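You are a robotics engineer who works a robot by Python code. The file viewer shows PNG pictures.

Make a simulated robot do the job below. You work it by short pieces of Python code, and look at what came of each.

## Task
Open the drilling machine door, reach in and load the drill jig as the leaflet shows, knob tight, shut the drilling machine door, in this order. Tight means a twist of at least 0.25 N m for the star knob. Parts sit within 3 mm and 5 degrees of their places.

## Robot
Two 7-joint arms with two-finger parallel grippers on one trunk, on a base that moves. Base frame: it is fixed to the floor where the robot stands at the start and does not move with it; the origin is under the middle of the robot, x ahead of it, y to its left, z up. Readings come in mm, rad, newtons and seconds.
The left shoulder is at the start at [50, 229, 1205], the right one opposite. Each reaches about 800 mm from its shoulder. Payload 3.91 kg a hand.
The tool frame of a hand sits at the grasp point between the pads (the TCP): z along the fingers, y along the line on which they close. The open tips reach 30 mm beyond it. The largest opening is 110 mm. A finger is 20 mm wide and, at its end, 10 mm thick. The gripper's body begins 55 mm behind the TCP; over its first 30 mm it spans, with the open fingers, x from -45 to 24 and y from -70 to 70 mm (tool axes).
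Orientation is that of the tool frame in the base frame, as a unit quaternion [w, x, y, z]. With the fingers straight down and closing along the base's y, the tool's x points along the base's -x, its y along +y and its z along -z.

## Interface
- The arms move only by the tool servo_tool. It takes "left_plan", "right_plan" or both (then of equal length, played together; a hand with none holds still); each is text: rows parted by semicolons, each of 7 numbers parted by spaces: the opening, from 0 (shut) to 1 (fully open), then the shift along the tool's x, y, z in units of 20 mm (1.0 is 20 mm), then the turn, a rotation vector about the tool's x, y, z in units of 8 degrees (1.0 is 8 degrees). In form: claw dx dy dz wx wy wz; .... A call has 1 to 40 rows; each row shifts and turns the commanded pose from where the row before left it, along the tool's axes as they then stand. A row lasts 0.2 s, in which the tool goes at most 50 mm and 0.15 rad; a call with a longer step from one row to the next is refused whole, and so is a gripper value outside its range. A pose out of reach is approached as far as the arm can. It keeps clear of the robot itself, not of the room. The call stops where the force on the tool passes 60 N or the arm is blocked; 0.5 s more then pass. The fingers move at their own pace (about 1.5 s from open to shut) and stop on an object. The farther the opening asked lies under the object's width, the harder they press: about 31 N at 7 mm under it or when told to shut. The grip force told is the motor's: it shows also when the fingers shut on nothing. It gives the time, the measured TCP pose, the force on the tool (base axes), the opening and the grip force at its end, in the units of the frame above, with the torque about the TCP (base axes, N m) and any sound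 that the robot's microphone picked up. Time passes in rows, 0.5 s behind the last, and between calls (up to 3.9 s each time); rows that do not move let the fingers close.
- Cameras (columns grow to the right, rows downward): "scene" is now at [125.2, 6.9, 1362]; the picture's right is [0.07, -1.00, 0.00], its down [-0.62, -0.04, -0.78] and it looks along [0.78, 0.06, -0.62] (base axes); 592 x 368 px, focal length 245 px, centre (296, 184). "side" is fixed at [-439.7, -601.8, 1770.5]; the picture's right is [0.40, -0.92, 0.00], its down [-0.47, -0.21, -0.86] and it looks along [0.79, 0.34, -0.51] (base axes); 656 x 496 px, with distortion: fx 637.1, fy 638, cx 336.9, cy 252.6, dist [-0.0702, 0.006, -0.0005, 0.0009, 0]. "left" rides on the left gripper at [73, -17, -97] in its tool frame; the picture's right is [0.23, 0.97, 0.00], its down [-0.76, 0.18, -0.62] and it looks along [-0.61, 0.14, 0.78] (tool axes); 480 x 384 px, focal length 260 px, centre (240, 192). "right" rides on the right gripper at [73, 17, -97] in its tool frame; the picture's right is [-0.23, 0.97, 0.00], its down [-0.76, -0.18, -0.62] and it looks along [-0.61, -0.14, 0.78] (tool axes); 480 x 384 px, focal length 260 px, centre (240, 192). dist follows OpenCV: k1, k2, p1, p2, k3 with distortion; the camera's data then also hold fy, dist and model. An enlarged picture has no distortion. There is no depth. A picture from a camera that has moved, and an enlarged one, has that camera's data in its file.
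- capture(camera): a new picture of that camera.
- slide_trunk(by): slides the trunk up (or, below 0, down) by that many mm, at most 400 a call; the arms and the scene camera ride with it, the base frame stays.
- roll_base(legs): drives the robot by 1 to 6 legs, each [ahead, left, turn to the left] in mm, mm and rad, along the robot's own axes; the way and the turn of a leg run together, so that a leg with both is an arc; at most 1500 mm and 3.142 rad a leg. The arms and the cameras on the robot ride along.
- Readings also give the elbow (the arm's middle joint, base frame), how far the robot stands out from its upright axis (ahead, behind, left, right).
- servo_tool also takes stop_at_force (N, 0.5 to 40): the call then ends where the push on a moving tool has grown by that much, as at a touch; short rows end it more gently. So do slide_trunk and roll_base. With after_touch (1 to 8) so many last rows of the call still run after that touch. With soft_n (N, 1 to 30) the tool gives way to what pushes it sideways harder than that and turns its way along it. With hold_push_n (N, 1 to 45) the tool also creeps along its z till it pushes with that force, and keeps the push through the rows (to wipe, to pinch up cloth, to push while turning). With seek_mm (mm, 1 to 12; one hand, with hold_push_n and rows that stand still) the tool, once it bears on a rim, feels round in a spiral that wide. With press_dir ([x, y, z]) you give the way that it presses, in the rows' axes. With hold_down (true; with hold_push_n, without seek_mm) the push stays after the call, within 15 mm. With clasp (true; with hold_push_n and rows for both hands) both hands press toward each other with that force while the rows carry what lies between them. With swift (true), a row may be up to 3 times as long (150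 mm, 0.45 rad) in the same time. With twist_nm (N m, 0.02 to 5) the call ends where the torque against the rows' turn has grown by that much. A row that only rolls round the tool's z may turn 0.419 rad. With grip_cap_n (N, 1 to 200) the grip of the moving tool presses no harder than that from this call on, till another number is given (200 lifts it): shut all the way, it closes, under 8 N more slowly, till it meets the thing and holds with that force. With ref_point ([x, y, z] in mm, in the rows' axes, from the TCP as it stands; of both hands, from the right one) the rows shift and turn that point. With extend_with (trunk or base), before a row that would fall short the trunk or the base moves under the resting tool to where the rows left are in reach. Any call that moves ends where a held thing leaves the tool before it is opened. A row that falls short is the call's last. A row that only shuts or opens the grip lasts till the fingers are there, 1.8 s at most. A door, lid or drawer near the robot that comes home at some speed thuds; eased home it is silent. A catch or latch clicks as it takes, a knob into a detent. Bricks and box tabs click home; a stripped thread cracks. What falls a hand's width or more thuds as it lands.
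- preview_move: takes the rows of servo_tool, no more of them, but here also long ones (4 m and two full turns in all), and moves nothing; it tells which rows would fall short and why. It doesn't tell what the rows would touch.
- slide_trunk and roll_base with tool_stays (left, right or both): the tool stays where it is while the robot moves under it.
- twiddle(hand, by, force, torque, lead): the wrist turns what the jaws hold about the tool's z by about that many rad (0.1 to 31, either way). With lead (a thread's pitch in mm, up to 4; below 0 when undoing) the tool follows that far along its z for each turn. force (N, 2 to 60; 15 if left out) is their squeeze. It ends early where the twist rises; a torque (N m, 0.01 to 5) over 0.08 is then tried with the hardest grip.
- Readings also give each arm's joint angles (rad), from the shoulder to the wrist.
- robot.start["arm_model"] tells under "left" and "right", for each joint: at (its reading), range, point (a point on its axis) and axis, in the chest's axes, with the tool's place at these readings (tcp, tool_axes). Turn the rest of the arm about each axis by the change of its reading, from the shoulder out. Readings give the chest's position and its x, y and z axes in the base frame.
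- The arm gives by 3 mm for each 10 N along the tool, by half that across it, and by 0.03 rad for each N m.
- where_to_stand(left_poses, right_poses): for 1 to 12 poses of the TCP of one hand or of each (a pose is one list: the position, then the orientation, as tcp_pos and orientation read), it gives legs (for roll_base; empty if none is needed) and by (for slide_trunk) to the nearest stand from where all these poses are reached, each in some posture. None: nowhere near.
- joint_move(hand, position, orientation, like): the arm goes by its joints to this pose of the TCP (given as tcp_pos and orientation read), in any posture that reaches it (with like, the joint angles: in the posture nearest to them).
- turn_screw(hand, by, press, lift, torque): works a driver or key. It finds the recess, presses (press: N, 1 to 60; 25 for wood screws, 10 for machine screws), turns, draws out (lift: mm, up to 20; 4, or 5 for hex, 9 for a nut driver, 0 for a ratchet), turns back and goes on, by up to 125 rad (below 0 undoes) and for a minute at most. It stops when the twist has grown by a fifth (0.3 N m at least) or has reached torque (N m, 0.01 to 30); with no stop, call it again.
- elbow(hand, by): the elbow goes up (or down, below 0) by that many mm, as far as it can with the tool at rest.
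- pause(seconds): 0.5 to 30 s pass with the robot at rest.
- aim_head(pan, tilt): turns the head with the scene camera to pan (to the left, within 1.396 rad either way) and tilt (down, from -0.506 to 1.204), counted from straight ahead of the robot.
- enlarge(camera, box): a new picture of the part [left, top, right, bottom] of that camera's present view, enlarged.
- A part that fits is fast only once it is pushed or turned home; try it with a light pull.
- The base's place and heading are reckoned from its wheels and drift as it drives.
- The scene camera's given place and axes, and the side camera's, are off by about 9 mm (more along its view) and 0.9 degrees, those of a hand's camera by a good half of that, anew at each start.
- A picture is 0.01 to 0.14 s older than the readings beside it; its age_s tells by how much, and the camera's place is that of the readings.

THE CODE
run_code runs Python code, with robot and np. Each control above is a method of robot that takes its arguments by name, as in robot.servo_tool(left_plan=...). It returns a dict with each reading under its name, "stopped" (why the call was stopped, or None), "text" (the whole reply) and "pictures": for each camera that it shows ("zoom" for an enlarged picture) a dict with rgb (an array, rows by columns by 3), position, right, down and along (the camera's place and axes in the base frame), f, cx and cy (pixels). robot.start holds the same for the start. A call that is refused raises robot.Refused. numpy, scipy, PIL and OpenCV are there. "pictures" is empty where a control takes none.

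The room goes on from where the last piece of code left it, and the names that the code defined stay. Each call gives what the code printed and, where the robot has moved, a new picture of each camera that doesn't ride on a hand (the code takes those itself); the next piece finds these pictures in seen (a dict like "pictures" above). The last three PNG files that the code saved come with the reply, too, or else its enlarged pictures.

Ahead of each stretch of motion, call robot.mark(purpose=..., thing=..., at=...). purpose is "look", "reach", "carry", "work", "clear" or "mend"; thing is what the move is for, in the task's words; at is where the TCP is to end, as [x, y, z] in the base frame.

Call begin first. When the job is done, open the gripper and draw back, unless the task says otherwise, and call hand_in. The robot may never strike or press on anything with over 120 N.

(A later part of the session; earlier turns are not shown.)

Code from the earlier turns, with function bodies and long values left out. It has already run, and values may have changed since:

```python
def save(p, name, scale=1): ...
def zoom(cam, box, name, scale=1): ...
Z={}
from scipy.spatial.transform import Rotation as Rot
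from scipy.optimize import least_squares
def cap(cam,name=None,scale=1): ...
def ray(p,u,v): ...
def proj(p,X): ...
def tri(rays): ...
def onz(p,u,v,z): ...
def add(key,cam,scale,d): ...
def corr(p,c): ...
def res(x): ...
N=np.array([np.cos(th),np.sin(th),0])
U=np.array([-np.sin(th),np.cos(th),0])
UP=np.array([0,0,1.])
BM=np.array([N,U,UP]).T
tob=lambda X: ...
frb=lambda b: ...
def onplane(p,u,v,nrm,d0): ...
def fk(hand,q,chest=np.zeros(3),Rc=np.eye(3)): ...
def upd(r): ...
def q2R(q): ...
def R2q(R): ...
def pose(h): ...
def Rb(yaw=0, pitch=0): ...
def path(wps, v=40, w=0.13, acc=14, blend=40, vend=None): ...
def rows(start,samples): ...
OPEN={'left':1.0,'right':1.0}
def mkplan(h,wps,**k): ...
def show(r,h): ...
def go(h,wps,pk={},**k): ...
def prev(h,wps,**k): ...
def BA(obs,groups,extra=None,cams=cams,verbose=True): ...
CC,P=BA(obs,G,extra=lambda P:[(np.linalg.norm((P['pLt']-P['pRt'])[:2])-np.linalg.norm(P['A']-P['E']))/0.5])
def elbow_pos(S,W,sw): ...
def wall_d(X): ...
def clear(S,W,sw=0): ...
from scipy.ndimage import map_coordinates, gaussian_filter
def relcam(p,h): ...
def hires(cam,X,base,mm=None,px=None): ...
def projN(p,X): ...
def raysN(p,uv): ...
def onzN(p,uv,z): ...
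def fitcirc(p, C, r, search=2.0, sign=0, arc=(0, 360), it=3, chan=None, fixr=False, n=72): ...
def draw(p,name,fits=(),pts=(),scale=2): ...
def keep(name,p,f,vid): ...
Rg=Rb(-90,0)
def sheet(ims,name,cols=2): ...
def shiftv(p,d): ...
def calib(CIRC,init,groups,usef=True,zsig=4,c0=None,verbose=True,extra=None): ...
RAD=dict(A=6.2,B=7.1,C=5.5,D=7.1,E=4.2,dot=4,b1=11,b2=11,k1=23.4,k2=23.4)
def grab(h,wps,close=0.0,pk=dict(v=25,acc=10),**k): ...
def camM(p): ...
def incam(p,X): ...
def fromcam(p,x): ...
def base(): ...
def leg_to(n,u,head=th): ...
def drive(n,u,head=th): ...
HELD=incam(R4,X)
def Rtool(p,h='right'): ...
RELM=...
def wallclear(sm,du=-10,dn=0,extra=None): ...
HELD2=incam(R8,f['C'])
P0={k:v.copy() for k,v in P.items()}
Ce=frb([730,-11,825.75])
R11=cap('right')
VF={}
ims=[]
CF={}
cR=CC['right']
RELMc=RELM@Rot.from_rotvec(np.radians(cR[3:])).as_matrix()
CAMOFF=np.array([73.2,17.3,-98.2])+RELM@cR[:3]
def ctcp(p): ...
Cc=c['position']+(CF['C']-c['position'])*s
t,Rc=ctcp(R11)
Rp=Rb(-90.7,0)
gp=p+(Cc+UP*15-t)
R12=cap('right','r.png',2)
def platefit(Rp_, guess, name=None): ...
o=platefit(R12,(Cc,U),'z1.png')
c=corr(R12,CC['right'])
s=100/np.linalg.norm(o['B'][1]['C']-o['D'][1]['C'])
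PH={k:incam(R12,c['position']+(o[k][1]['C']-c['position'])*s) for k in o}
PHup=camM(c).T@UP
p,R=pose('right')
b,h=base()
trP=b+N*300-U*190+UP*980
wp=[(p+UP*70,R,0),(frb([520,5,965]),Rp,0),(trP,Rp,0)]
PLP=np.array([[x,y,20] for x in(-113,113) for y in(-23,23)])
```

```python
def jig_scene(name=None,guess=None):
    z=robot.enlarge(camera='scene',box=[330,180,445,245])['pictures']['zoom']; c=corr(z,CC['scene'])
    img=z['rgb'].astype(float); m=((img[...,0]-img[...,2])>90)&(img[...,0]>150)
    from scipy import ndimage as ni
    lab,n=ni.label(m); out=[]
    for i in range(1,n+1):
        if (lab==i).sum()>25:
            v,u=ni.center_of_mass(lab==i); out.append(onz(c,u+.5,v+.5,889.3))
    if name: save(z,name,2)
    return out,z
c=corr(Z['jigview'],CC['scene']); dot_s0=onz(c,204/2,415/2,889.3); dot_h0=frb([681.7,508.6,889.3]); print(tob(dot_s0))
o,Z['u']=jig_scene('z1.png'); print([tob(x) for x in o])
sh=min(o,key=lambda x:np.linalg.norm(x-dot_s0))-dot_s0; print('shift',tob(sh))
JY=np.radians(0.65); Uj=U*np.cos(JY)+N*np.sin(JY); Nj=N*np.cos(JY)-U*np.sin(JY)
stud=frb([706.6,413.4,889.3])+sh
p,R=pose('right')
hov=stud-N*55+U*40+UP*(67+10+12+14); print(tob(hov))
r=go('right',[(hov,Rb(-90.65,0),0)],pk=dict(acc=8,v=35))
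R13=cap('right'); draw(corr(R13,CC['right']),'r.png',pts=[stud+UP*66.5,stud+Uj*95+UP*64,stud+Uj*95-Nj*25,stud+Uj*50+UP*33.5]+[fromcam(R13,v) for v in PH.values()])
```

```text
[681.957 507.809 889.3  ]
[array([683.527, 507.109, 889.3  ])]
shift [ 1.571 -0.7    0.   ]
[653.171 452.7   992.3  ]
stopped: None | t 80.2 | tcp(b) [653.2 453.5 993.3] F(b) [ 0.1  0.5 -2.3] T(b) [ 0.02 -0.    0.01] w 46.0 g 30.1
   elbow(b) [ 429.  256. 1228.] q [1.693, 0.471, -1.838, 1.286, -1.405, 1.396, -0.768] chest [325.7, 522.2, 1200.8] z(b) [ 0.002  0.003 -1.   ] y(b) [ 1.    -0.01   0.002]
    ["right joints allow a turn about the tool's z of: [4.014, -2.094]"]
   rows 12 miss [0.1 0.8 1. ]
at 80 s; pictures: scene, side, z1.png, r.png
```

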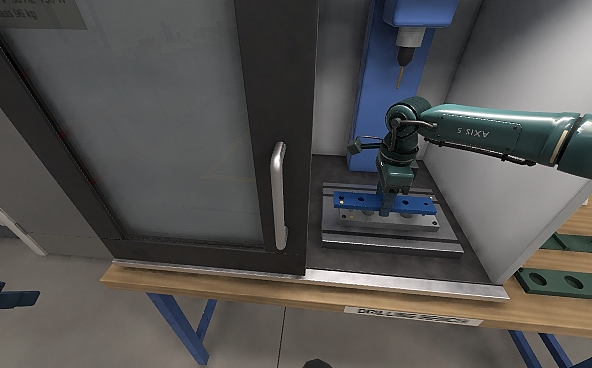

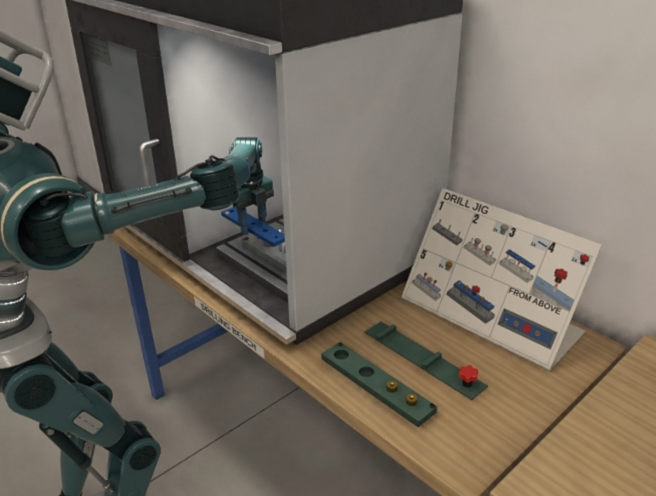

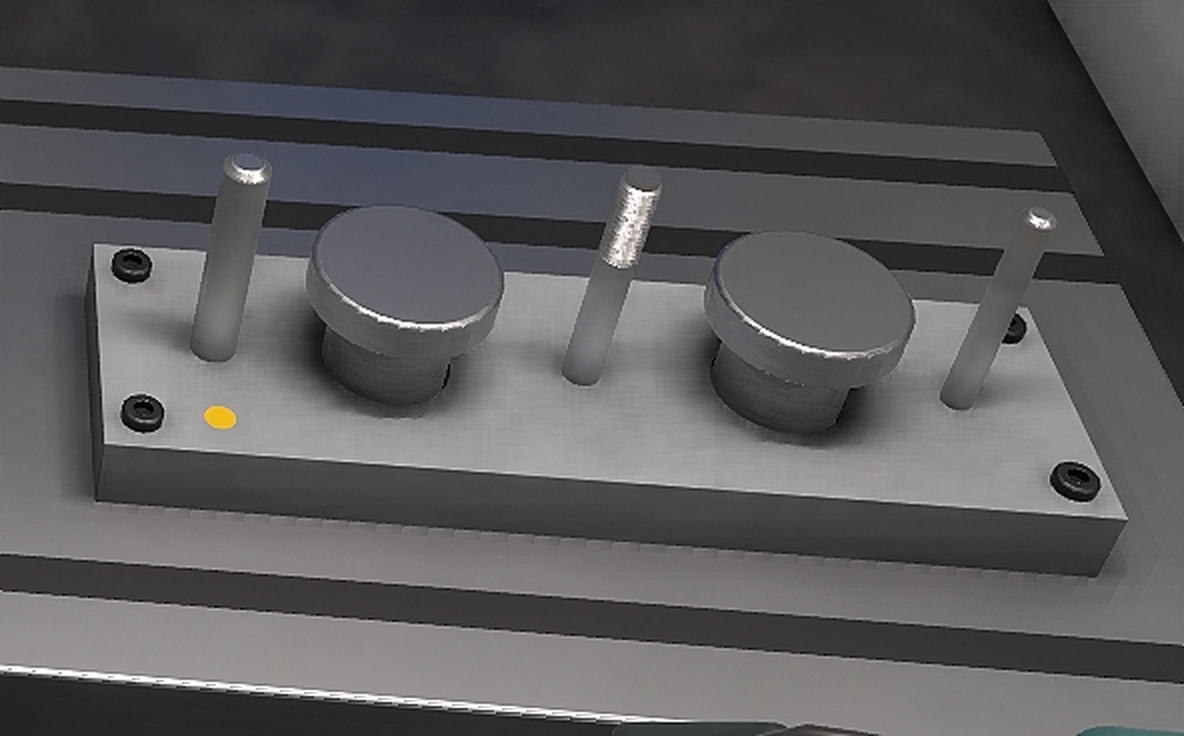

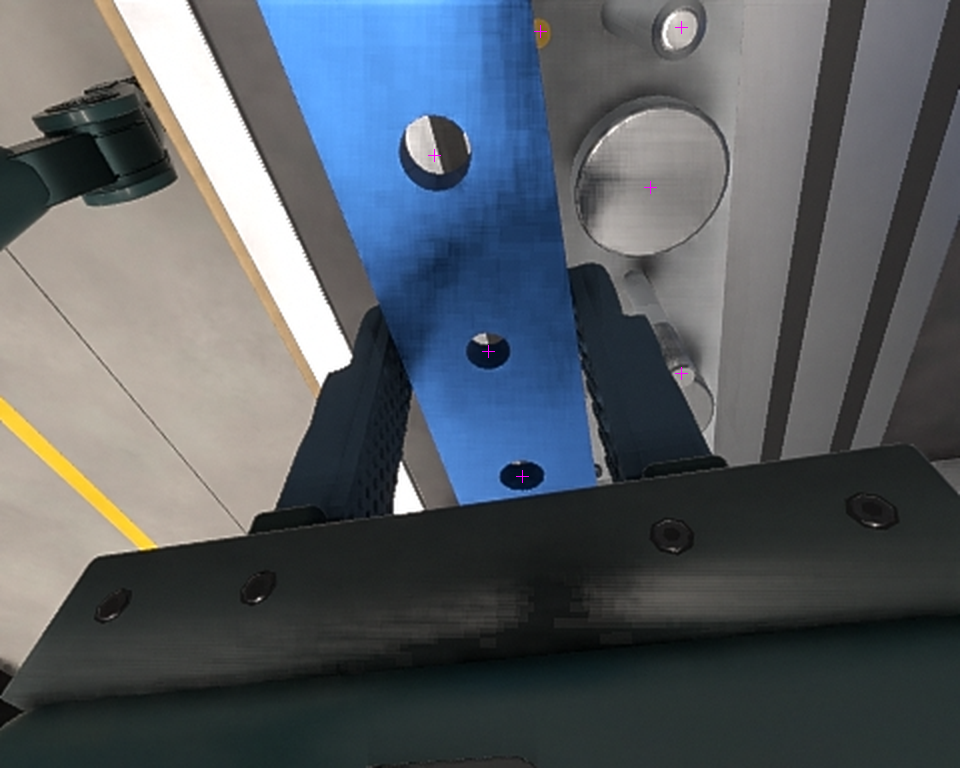

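```python
VG={}; ims=[]
X=stud+Uj*95+UP*64; z=hires('right',X,R13,px=80); VG['pin']=z; c=corr(z,CC['right'])
f=fitcirc(c,X,3.3,search=1.2,it=3); print('pin top',tob(f['C']),f['r'],f['n']); f2=fitcirc(c,X-UP*3,6,search=1.3,arc=(-90,90)); print('pin shoulder',tob(f2['C']),f2['r'],f2['n']); ims.append(draw(c,None,[f,f2],scale=1.3)); pinT=f['C']
X=stud+UP*66.5; z=hires('right',X,R13,px=80); VG['stud']=z; c=corr(z,CC['right'])
f=fitcirc(c,X,4,search=1.2,it=3); print('stud top',tob(f['C']),f['r'],f['n']); ims.append(draw(c,None,[f],scale=1.3)); studT=f['C']
X=stud+Uj*50+UP*32.5; z=hires('right',X,R13,px=110); VG['bl']=z; c=corr(z,CC['right'])
f=fitcirc(c,X,23.8,search=1.5,arc=(-120,30)); print('blank',tob(f['C']),f['r'],f['n']); ims.append(draw(c,None,[f],scale=1.3))
X=stud+Uj*95-Nj*25; z=hires('right',X,R13,px=80); VG['dot']=z; c=corr(z,CC['right'])
f=fitcirc(c,X,3.85,search=1.5,sign=1,chan=(0,0,1),arc=(-70,70),fixr=True); print('dot',tob(f['C']),f['r'],f['n']); ims.append(draw(c,None,[f],scale=1.3))
sheet(ims,'z1.png')
Cn=fromcam(R13,PH['C']); ax=(fromcam(R13,PH['B'])-fromcam(R13,PH['D']))/100; print('plate C',tob(Cn),'axis',tob(ax),'up',tob(camM(corr(R13,CC['right']))@PHup))
o=platefit(R13,(Cn,ax))
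for k in o: print(k,tob(o[k][1]['C']),tob(o[k][1]['C']-fromcam(R13,PH[k])),o[k][1]['r'])
```

```text
pin top [709.092 507.254 953.3  ] 3.430169838494943 64
pin shoulder [709.594 507.016 950.3  ] 6.016933983108245 52
stud top [708.958 413.513 955.8  ] 3.597275523250335 34
blank [710.037 462.328 921.8  ] 23.030830002397014 60
dot [683.51  507.433 889.3  ] 3.85 72
plate C [652.769 451.389 978.271] axis [0.012 1.    0.007] up [-0.009 -0.007  1.   ]
B [653.486 501.367 978.623] [0.113 0.028 0.   ] 7.292203991237568
C [652.804 451.405 978.271] [0.035 0.016 0.   ] 5.777128513887793
D [652.123 401.359 977.919] [-0.038  0.004  0.   ] 7.2276095890688365
at 80 s; pictures: z1.png
```

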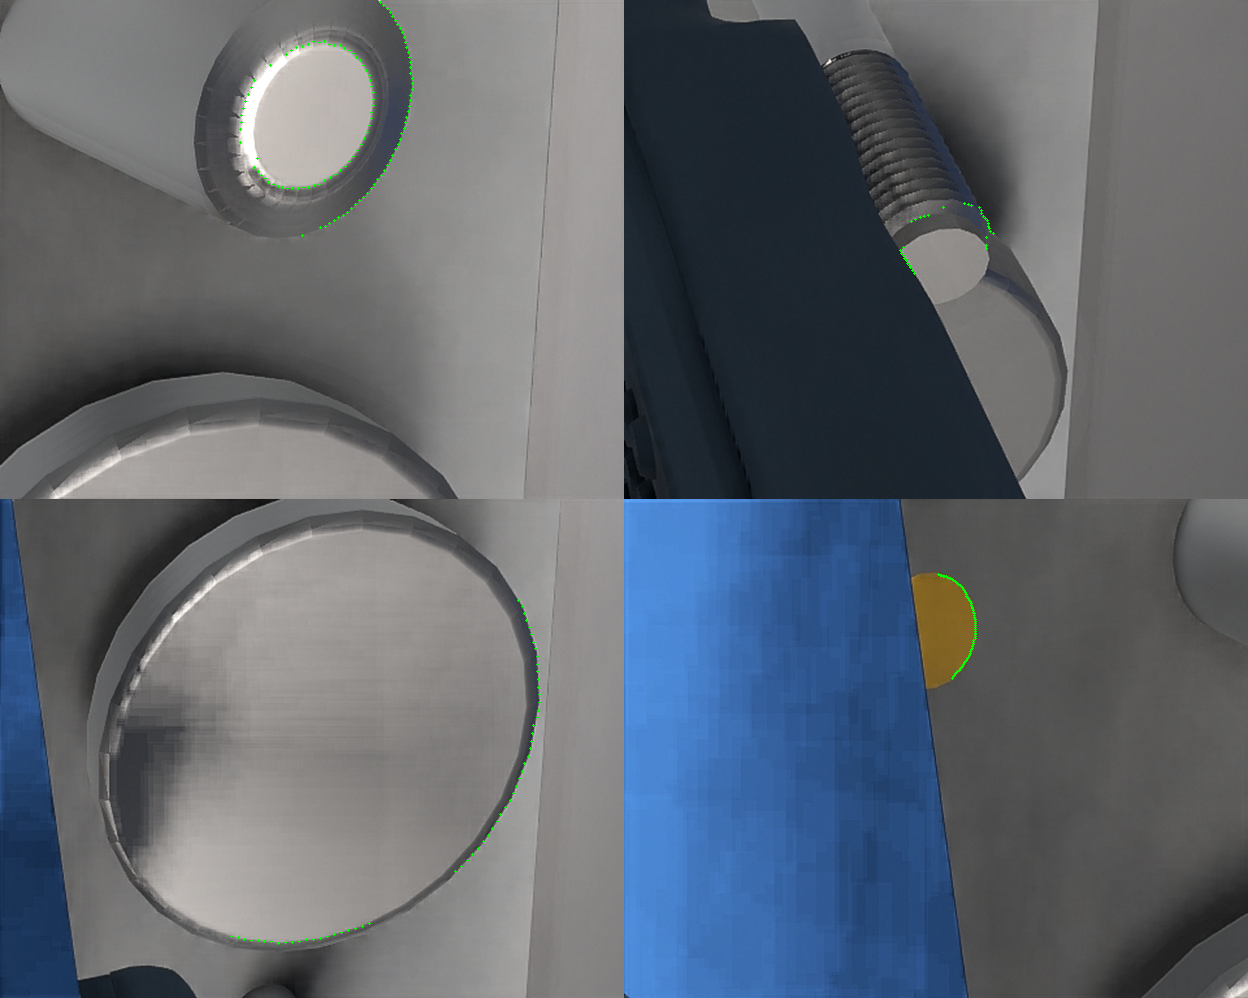

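```python
cs=corr(VG['stud'],CC['right']); cp=corr(VG['pin'],CC['right'])
for zz in (954.8,955.8,956.8): print(zz,tob(onz(cs,(944-624)/1.3,266/1.3,zz)))
e1=onz(cp,558/1.3,0,889.3); e2=onz(cs,(1065.5-624)/1.3,498/1.3,889.3); print(tob(e1),tob(e2),np.degrees(np.arctan2(*tob(e1-e2)[:2])))
studT=onz(cs,(944-624)/1.3,266/1.3,955.8); print(np.degrees(np.arctan2(*tob(pinT-studT)[:2])),np.linalg.norm((pinT-studT)[:2]))
```

```text
954.8 [709.078 409.945 954.8  ]
955.8 [708.781 410.819 955.8  ]
956.8 [708.485 411.694 956.8  ]
[747.112 500.854 889.3  ] [744.673 307.12  889.3  ] 0.7212939349191749
0.1843689646472328 96.43487570165435
at 80 s; pictures: none, as the robot has not moved
```

```python
JY=np.radians(0.7); Uj=U*np.cos(JY)+N*np.sin(JY); Nj=N*np.cos(JY)-U*np.sin(JY)
stud=frb([708.0,412.3,889.3])
def plate_now(pic):
    c=corr(pic,CC['right']); C=fromcam(pic,PH['C']); ax=(fromcam(pic,PH['B'])-fromcam(pic,PH['D'])); ax/=np.linalg.norm(ax); up=camM(c)@PHup
    return C,np.array([np.cross(ax,up),ax,up]).T
def toward(C,M,C2,M2):
    p,R=pose('right'); dR=Rot.from_matrix(M2@M.T).as_matrix()
    return C2+dR@(p-C), dR@R
C,M=plate_now(R13); Mj=np.array([Nj,Uj,UP]).T
p2,R2_=toward(C,M,stud+UP*(68+5+12),Mj); print(tob(p2))
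r=go('right',[(p2,R2_,0)],pk=dict(v=20,acc=6))
R14=cap('right'); C,M=plate_now(R14); print(tob(C),tob(M[:,1]),tob(M[:,2]))
draw(corr(R14,CC['right']),'r.png',pts=[stud+Nj*38+Uj*d for d in(-100,-50,0,50,75)])
Z['v']=zoom('scene',[330,175,445,245],'z2.png',2)
Z['w']=zoom('side',[235,205,295,265],'z3.png',1.3)
```

```text
[708.604 414.505 989.31 ]
stopped: None | t 82.0 | tcp(b) [707.6 414.4 988.1] F(b) [-0.2 -0.2 -3.3] T(b) [-0.01  0.01  0.01] w 46.0 g 30.8
   elbow(b) [ 443.  282. 1218.] q [1.641, 0.379, -1.822, 0.922, -1.384, 1.442, -1.033] chest [325.9, 522.2, 1200.8] z(b) [-0.006 -0.006 -1.   ] y(b) [ 1.    -0.014 -0.006]
    ["right joints allow a turn about the tool's z of: [4.014, -1.92]"]
   rows 7 miss [-1.  -0.1 -1.2]
[707.795 412.36  974.491] [ 0.012  1.    -0.001] [-0.     0.001  1.   ]
at 82 s; pictures: scene, side, r.png, z2.png, z3.png
```

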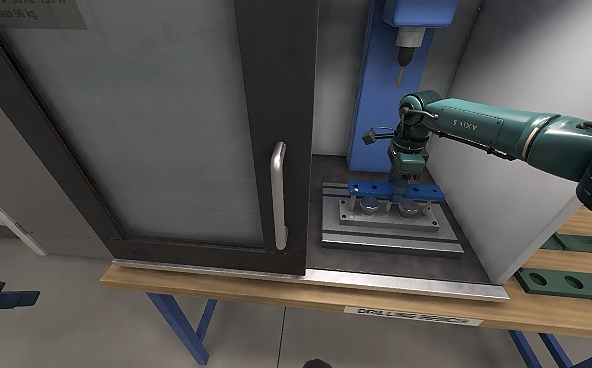

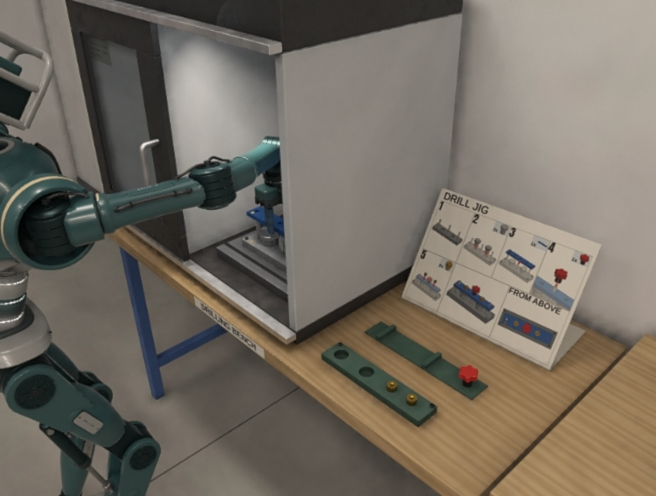

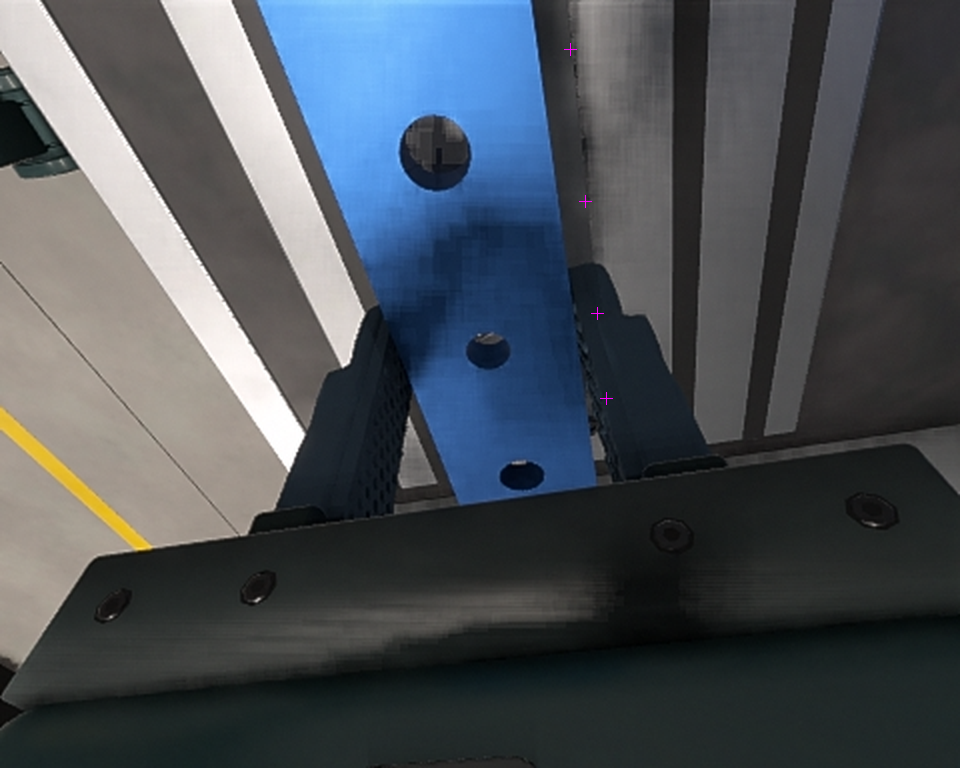

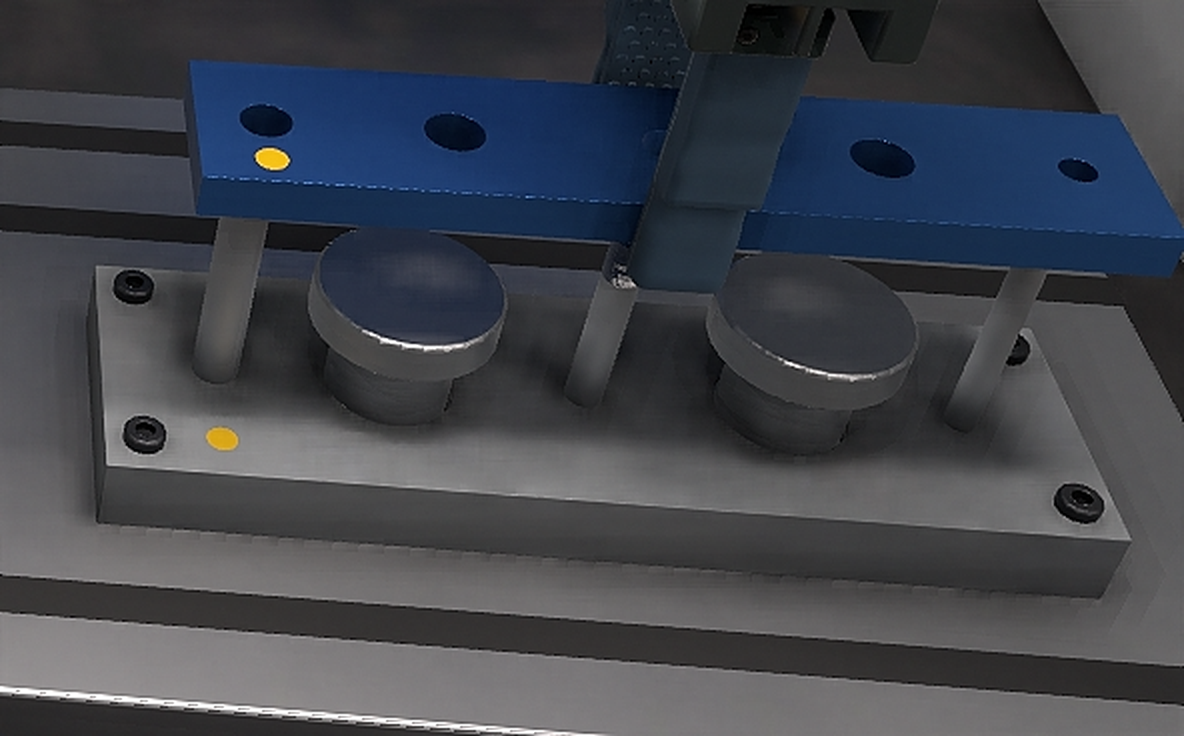

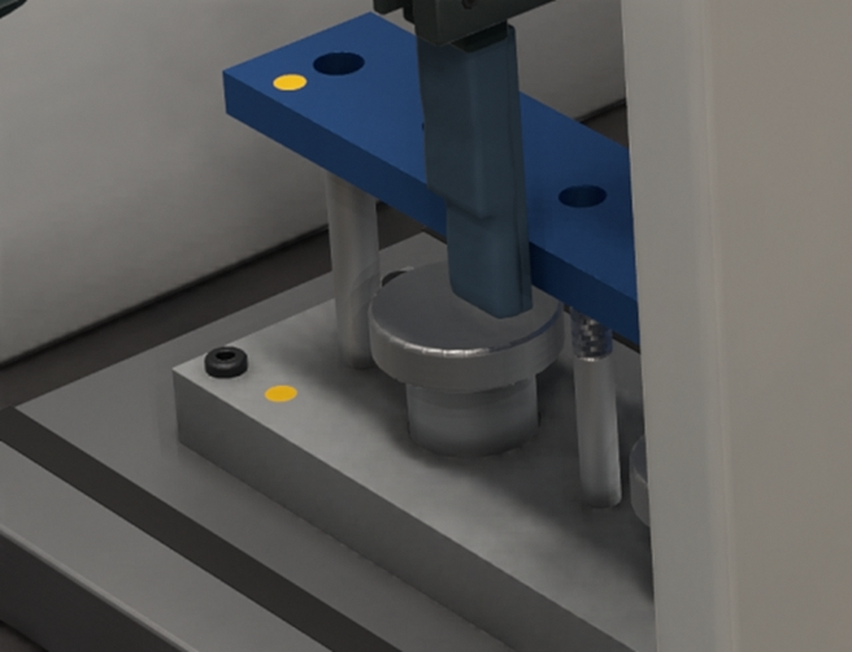

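```python
z=robot.enlarge(camera='right',box=[240,10,390,130])['pictures']['zoom']; c=corr(z,CC['right'])
draw(c,'z1.png',pts=[stud+Nj*38.2+Uj*d for d in(0,25,50,70)],scale=2); VG['edge']=z
cv=corr(Z['v'],CC['scene']); cu=corr(Z['u'],CC['scene'])
d_now=onz(cv,222/2,439/2,889.3)-onz(cu,220/2,417/2,889.3); print('camera reading shift',tob(d_now))
pl_=onz(cu,246/2,161/2,953.8)+d_now; pr_=onz(cu,1040/2,215/2,953.8)+d_now
print('pins',tob(pl_),tob(pr_))
for zz in (971,972.5,974.5):
    fa=fitcirc(cv,onz(cv,133,60,zz),6.2,search=2,sign=1); fe=fitcirc(cv,onz(cv,539,85,zz),4.3,search=2,sign=1)
    print(zz,'A-pin',tob(fa['C']-pl_)[:2],'E-pin',tob(fe['C']-pr_)[:2])
```

```text
camera reading shift [-0.209  0.138  0.   ]
pins [709.141 507.687 953.8  ] [706.3   317.267 953.8  ]
971 A-pin [ 3.193 -2.114] E-pin [ 4.656 -3.763]
972.5 A-pin [ 1.276 -1.7  ] E-pin [ 2.742 -2.606]
974.5 A-pin [-1.291 -1.145] E-pin [ 0.184 -1.059]
at 82 s; pictures: z1.png
```

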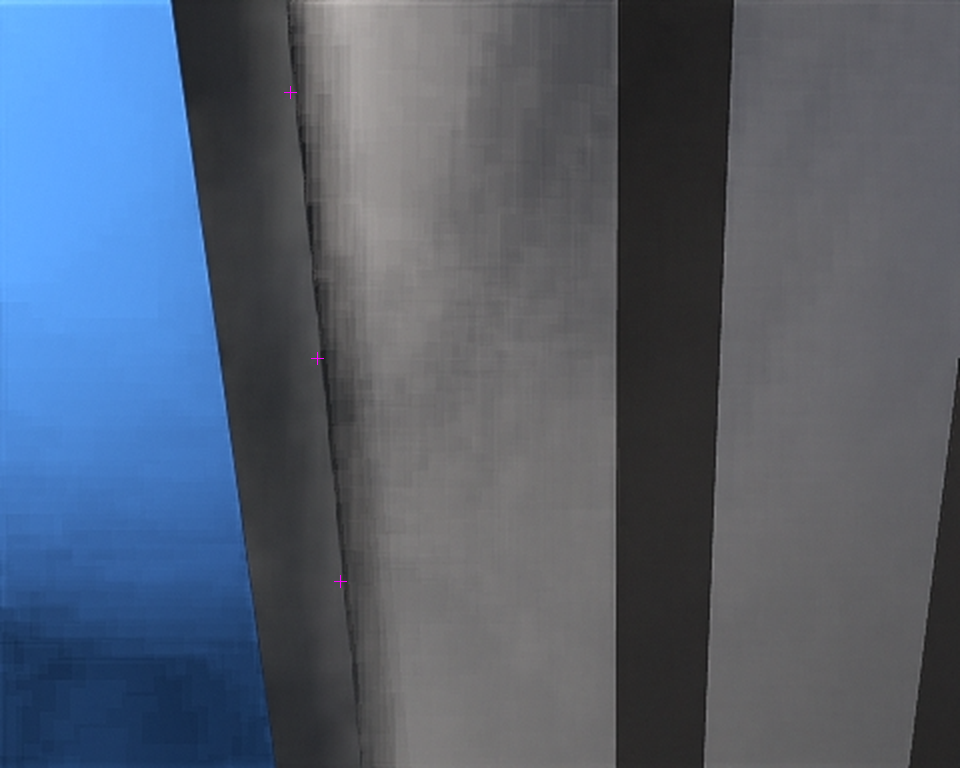

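```python
p,R=pose('right'); z0=R14['position'][2]
d=frb([0.8,1.0,0])
r=go('right',[(p+d-UP*2.5,R,0.0),(p+d-UP*43,R,0.0)],pk=dict(v=4,acc=2,blend=1),stop_at_force=9)
R15=cap('right','r.png',2); C,M=plate_now(R15); print('sank',z0-R15['position'][2],tob(C),tob(M[:,1]),tob(M[:,2]))
Z['v2']=zoom('scene',[330,175,445,245],'z2.png',2)
Z['w']=zoom('side',[235,205,295,265],'z3.png',1.3)
```

```text
stopped: None | t 84.8 | tcp(b) [708.9 414.4 950.4] F(b) [ 1.1 -0.6  4.7] T(b) [-0.04  0.06 -0.03] w 46.0 g 30.5
   elbow(b) [ 444.  289. 1196.] q [1.573, 0.367, -1.831, 0.897, -1.408, 1.375, -1.04] chest [325.5, 522.5, 1201.0] z(b) [-0.003 -0.008 -1.   ] y(b) [ 1.    -0.012 -0.003]
    ["right joints allow a turn about the tool's z of: [4.014, -1.92]"]
   rows 13 miss [ 0.5 -1.   5.3]
sank 39.0 [708.266 413.337 935.505] [ 0.013  1.    -0.001] [-0.003  0.001  1.   ]
at 85 s; pictures: scene, side, r.png, z2.png, z3.png
```

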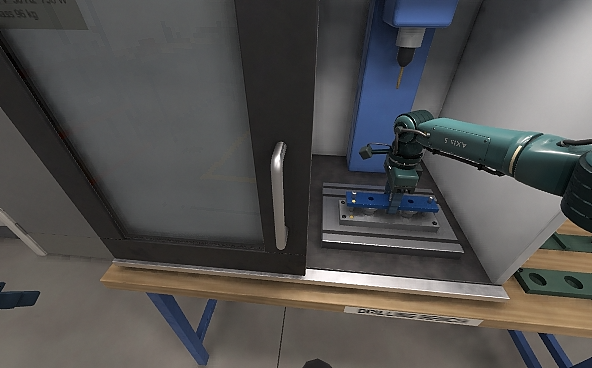

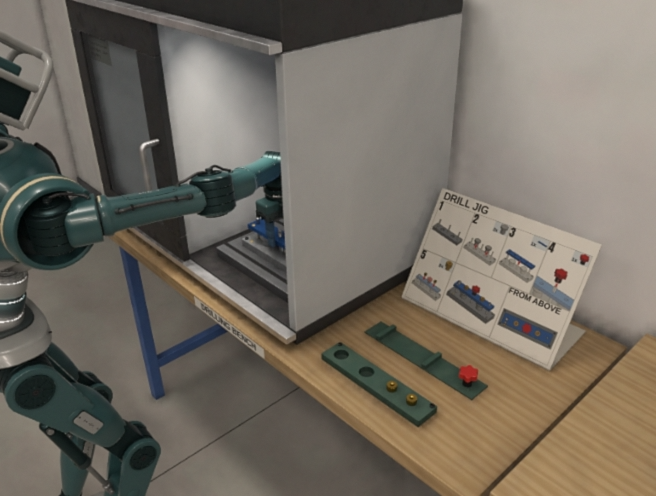

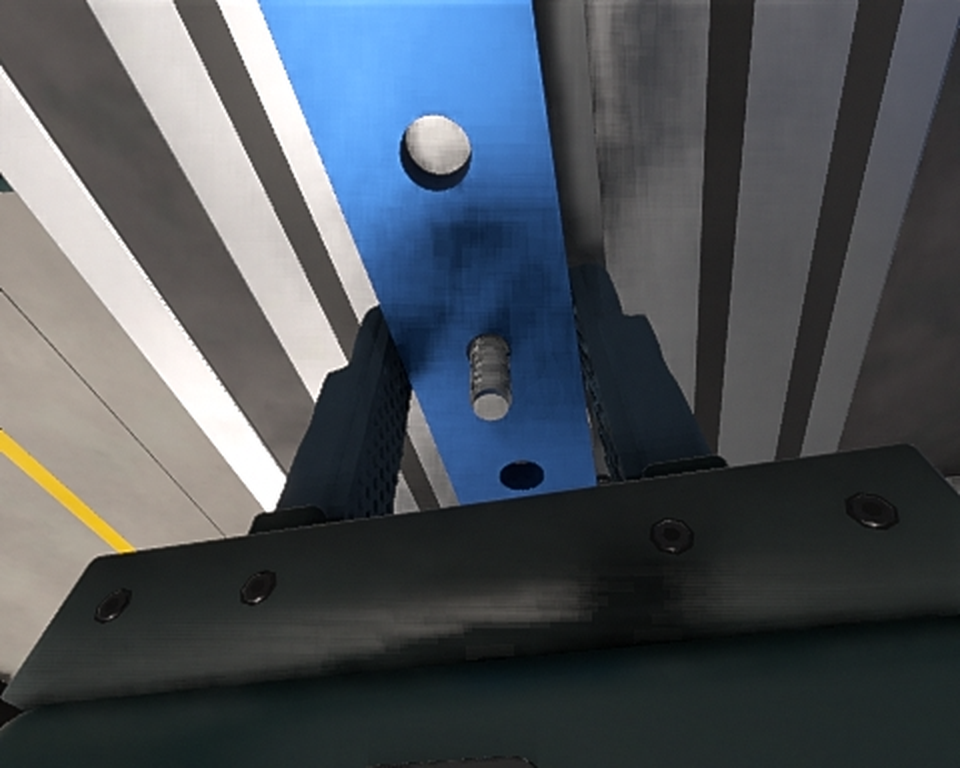

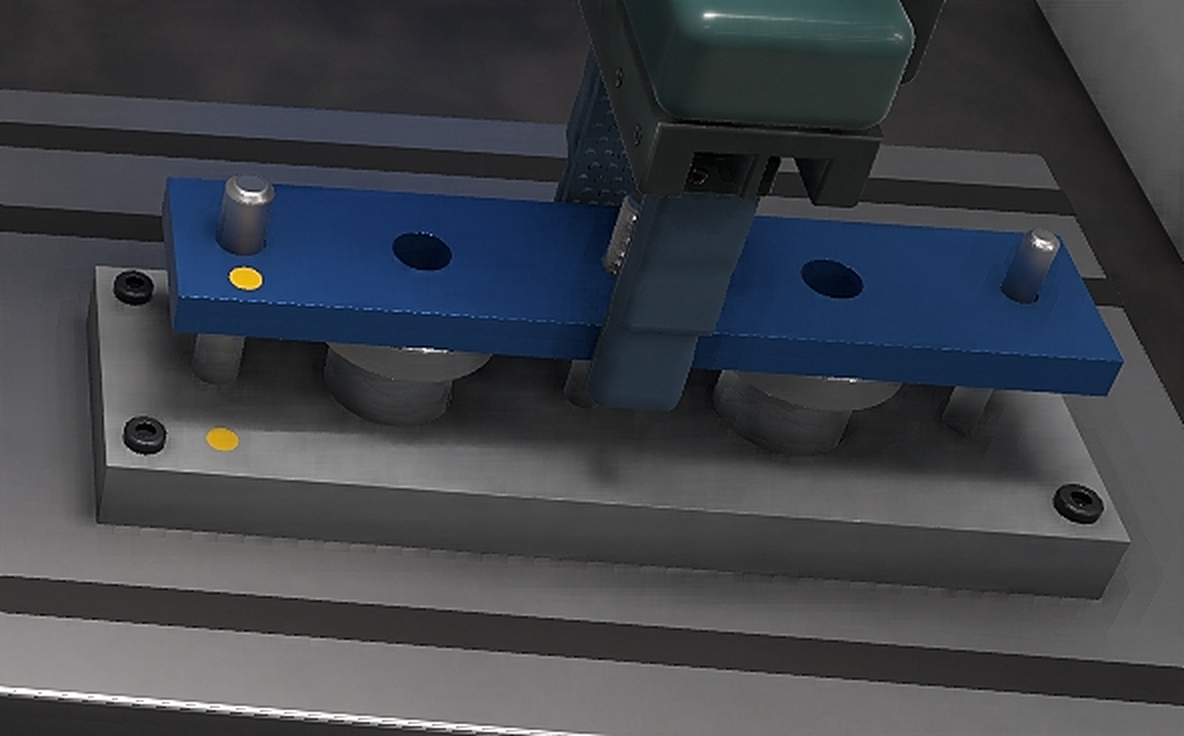

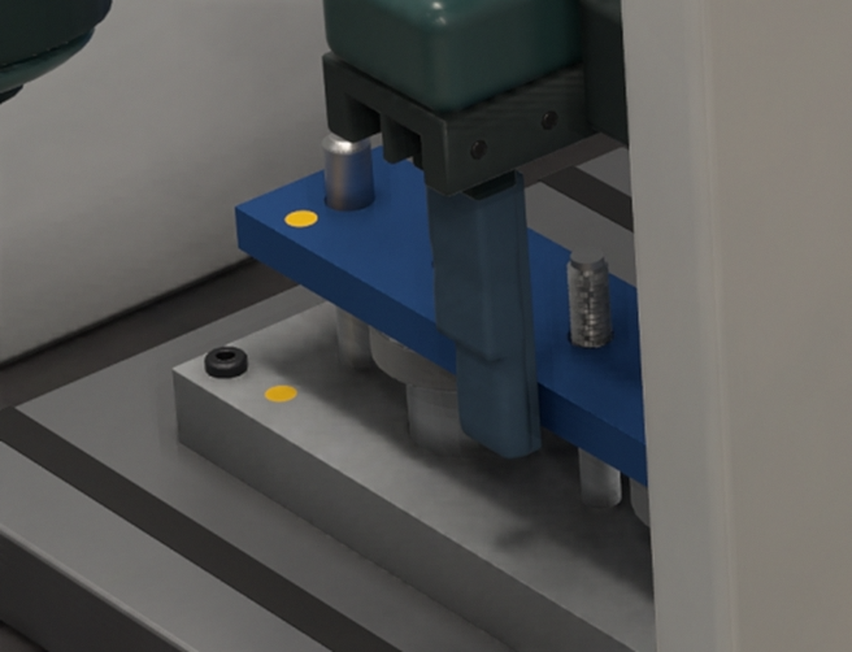

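```python
C,M=plate_now(R15); stud=np.r_[C[:2],889.3]; PLZ=C[2]
z=hires('right',C+UP*10,R15,px=80); c=corr(z,CC['right']); draw(c,'z1.png',pts=[C+UP*h for h in(0,20,22,24)],scale=1.5); VG['st3']=z
p,R=pose('right'); b,h=base()
tr=b+N*300-U*190+UP*975
robot.mark(purpose='clear',thing='blue plate',at=list(tr))
sm=[(p,R,0.58)]+path([(p,R,0.58),(p+UP*65,R,0.58),(frb([600,415,1005]),Rg,0.58),(tr,Rg,0.58)],blend=40)
r=upd(robot.servo_tool(right_plan=rows((p,R),sm))); OPEN['right']=0.58; show(r,'right')
Z['jigview2']=zoom('scene',[330,175,445,245],'z2.png',2); Z['jigview2_stud']=stud.copy()
robot.mark(purpose='reach',thing='star knob',at=list(frb([731,-178,850])))
r=drive(132,95)
Z['x']=zoom('scene',[360,205,480,280],'z3.png',2)
```

```text
stopped: None | t 88.6 | tcp(b) [397.1 417.3 971.3] F(b) [-0.1 -0.3 -0.3] T(b) [ 0.   -0.01  0.02] w 64.0 g 0.1
   elbow(b) [ 331.  132. 1227.] q [1.738, 0.986, -1.92, 2.405, -1.663, 1.363, -0.152] chest [326.2, 522.0, 1202.5] z(b) [-0.002  0.001 -1.   ] y(b) [ 1.    -0.002 -0.002]
    ["right joints allow a turn about the tool's z of: [3.142, -2.793]"]
leg [  31.632 -511.184   -0.001] base(b) [126.4  96.6   0. ] heading off -0.03 [357.0, 295.0, 543.0, 541.0]
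stopped: None | t 93.7 | tcp(b) [428.1 -91.4 972.7] F(b) [-0.4  0.2  0.6] T(b) [-0.01 -0.03  0.03] w 64.0 g 0.1
   elbow(b) [ 365. -379. 1226.] q [1.738, 0.984, -1.92, 2.403, -1.66, 1.363, -0.154] chest [157.4, 41.8, 1202.8] z(b) [-0.004 -0.002 -1.   ] y(b) [ 1.    -0.007 -0.004]
at 94 s; pictures: scene, side, z1.png, z2.png, z3.png
```

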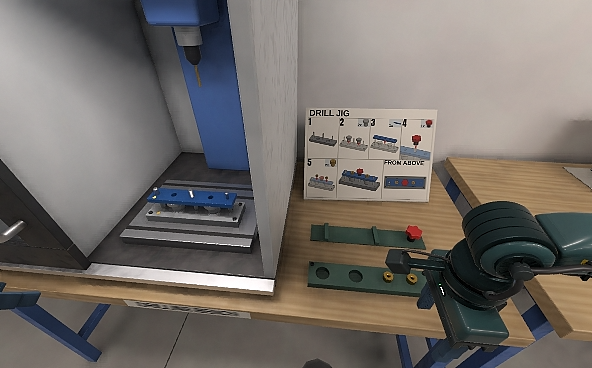

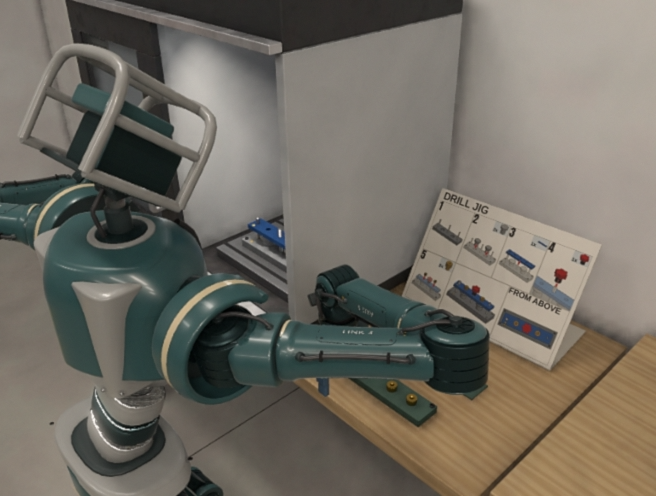

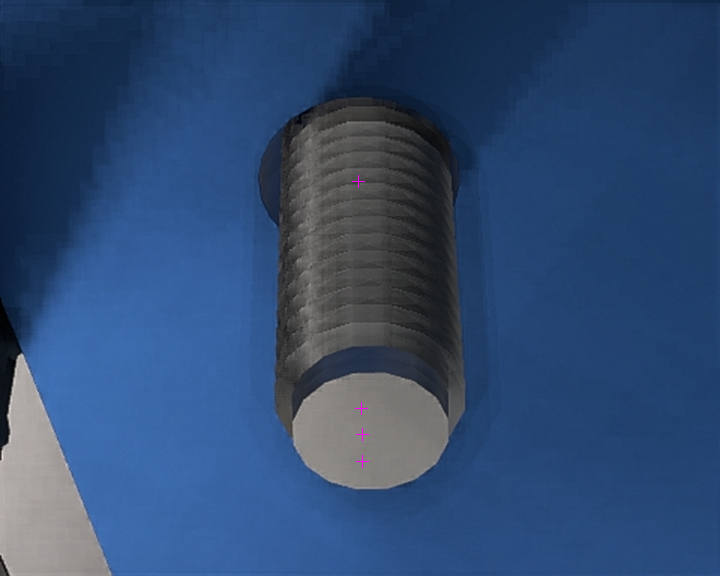

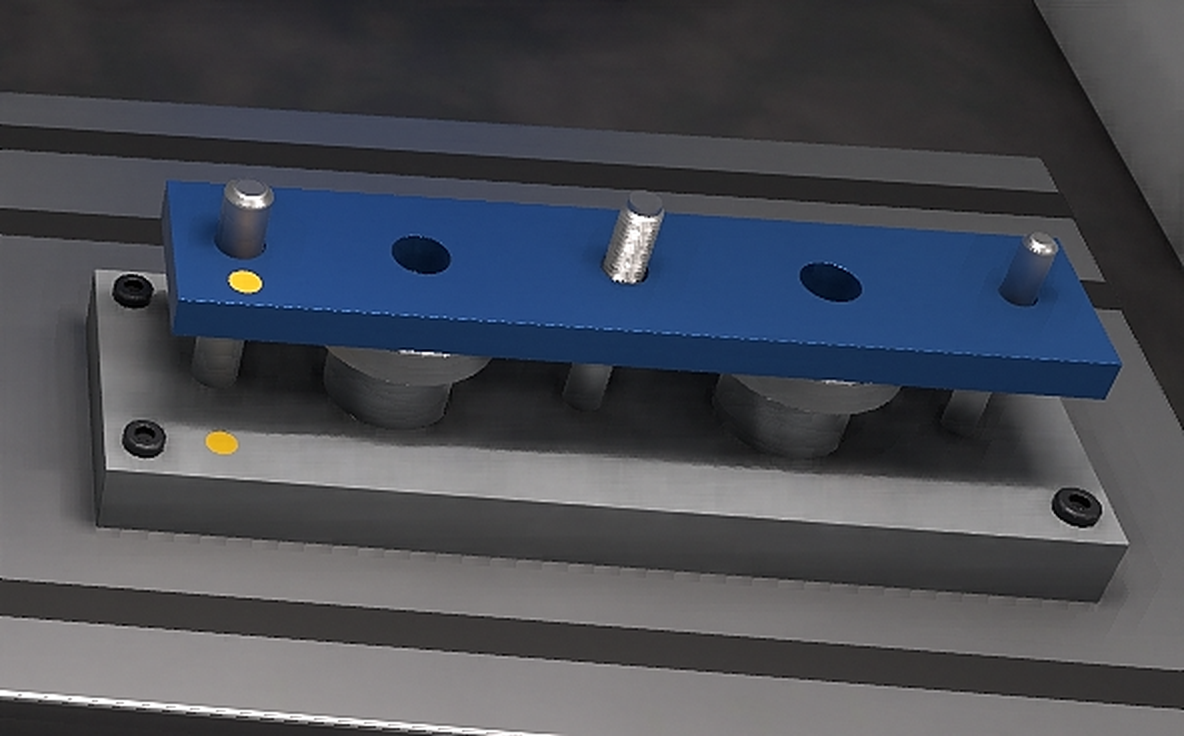

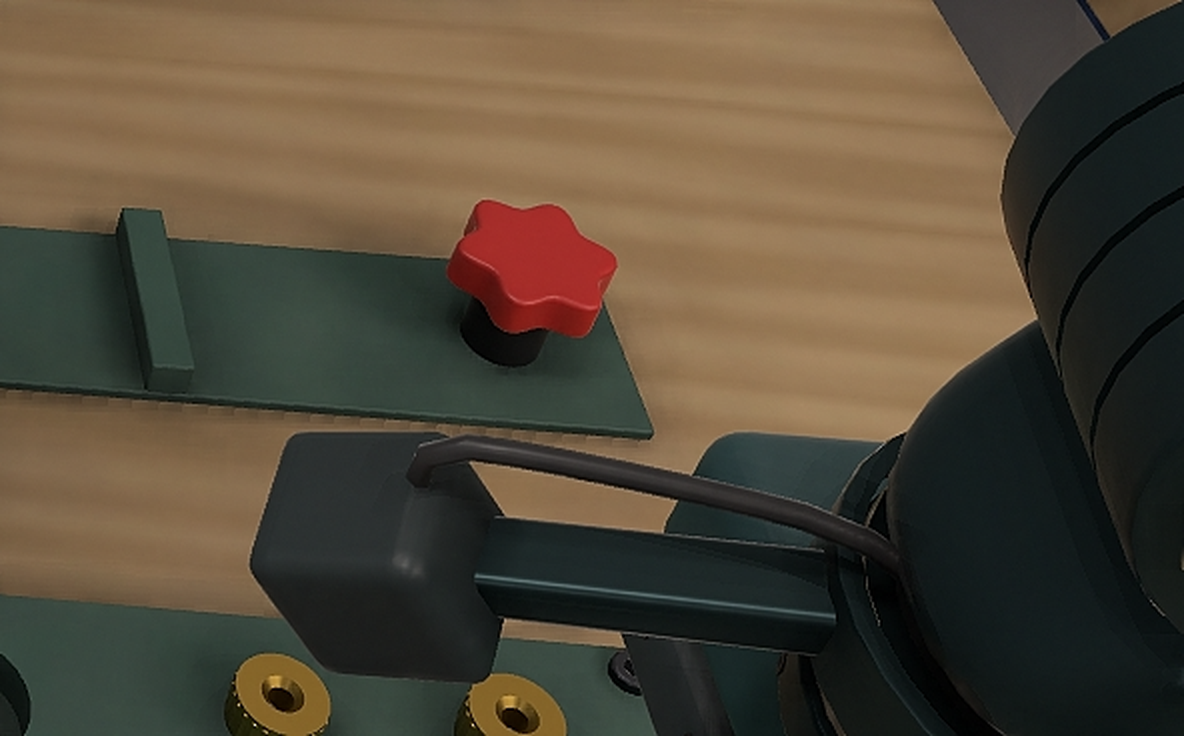

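```python
def starfit(c,C,name=None,arc=(0,360),r0=18,search=6,chan=(1,-0.5,-0.5)):
    img=gaussian_filter(c['rgb'].astype(float)@np.array(chan),1.0); C=np.array(C,float)
    a=np.radians(np.linspace(arc[0],arc[1],120,endpoint=False)); dirs=np.outer(np.cos(a),N)+np.outer(np.sin(a),U)
    s=np.linspace(-search,search,121); uv=projN(c,C+dirs[:,None,:]*(r0+s)[None,:,None])
    val=map_coordinates(img,[uv[...,1]-.5,uv[...,0]-.5],order=1,mode='nearest'); g=-np.gradient(val,axis=1)
    rr=r0+s[np.argmax(g,1)]; E=C+dirs*rr[:,None]; Eb=E@BM; Cb=tob(C)
    best=None
    for ph in range(0,60,10):
        def f(x):
            d=Eb[:,:2]-x[:2]; an=np.arctan2(d[:,1],d[:,0]); return np.hypot(*d.T)-(x[2]+x[3]*np.cos(6*(an-x[4])))
        o=least_squares(f,[Cb[0],Cb[1],r0,1.8,np.radians(ph)],loss='cauchy',f_scale=0.3,bounds=([-1e4,-1e4,5,0,-9],[1e4,1e4,40,6,9]))
        if best is None or o.cost<best.cost: best=o
    x=best.x; out=dict(C=frb([x[0],x[1],C[2]]),r=x[2],amp=x[3],ph=np.degrees(x[4])%60,uv=projN(c,E),cost=best.cost)
    if name: draw(c,name,[out],pts=[out['C']],scale=2)
    print('star',tob(out['C']),round(x[2],2),round(x[3],2),'lobe at',round(out['ph'],1),'cost',round(best.cost,2))
    return out
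c=corr(Z['x'],CC['scene'])
kn=onz(c,537/2,254/2,836); print(tob(kn))
s=starfit(c,kn,'z1.png',arc=(-110,50))
print('hub base',tob(onz(c,503/2,333/2,802)))
```

```text
[ 730.767 -185.918  836.   ]
star [ 730.683 -186.084  836.   ] 19.3 2.46 lobe at 29.6 cost 3.87
hub base [ 730.299 -186.046  802.   ]
at 94 s; pictures: z1.png
```

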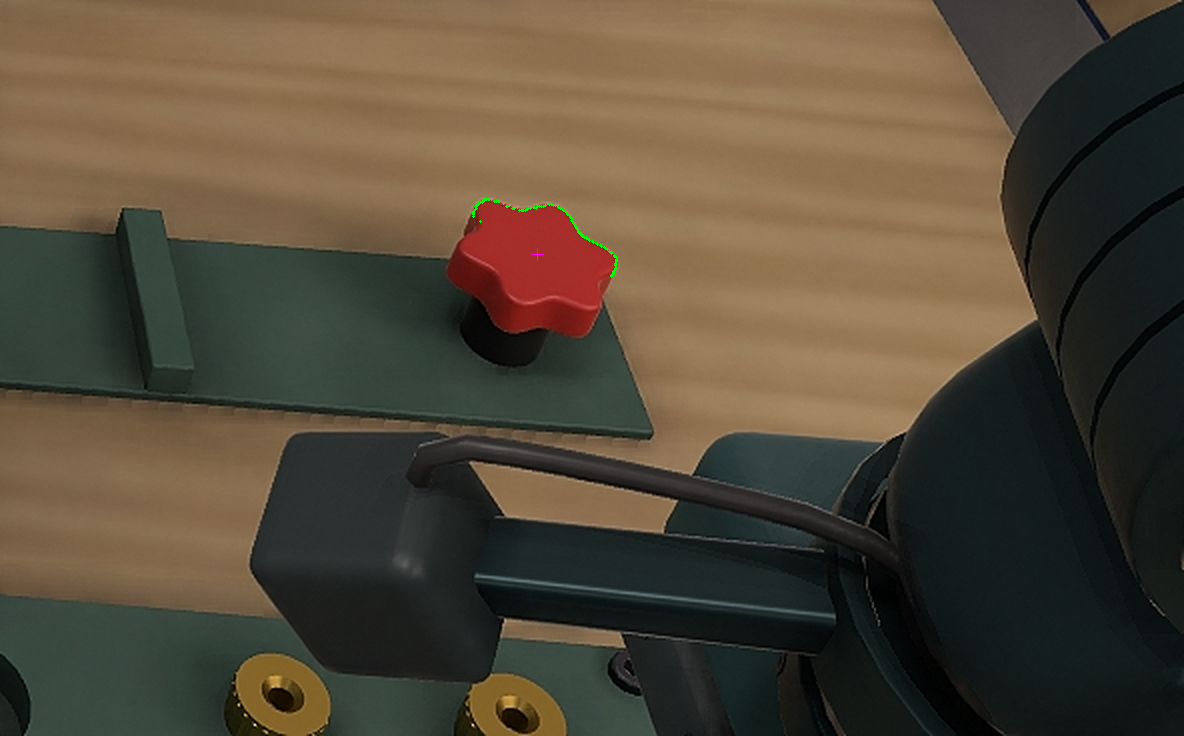

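```python
kn=frb([732.3,-184.5,836]); Rkn=Rb(-90.5,0)
prev('right',[(kn+UP*80,Rkn,0.56),(kn+UP*12,Rkn,0.5)])
r=go('right',[(kn+UP*80,Rkn,0.56)])
R16=cap('right','r.png',2)
z=hires('right',kn,R16,px=90); c=corr(z,CC['right'])
s=starfit(c,kn,'z1.png',arc=(165,375),r0=19.3,search=7); VK=z
print(tob(ctcp(R16)[0]))
```

```text
13 every row is in reach
stopped: None | t 96.2 | tcp(b) [ 732.2 -185.   915.5] F(b) [0.3 0.4 1.2] T(b) [-0.01 -0.01  0.02] w 62.2 g 0.0
   elbow(b) [ 454. -273. 1179.] q [1.504, 0.529, -1.817, 0.902, -1.436, 1.318, -1.204] chest [156.6, 40.2, 1201.5] z(b) [-0.002  0.004 -1.   ] y(b) [ 1.    -0.004 -0.002]
    ["right joints allow a turn about the tool's z of: [4.189, -1.745]"]
   rows 11 miss [-0.1 -0.5 -0.5]
star [ 729.471 -183.927  836.   ] 19.66 2.43 lobe at 29.0 cost 2.55
[ 732.441 -184.917  915.578]
at 96 s; pictures: scene, side, r.png, z1.png
```

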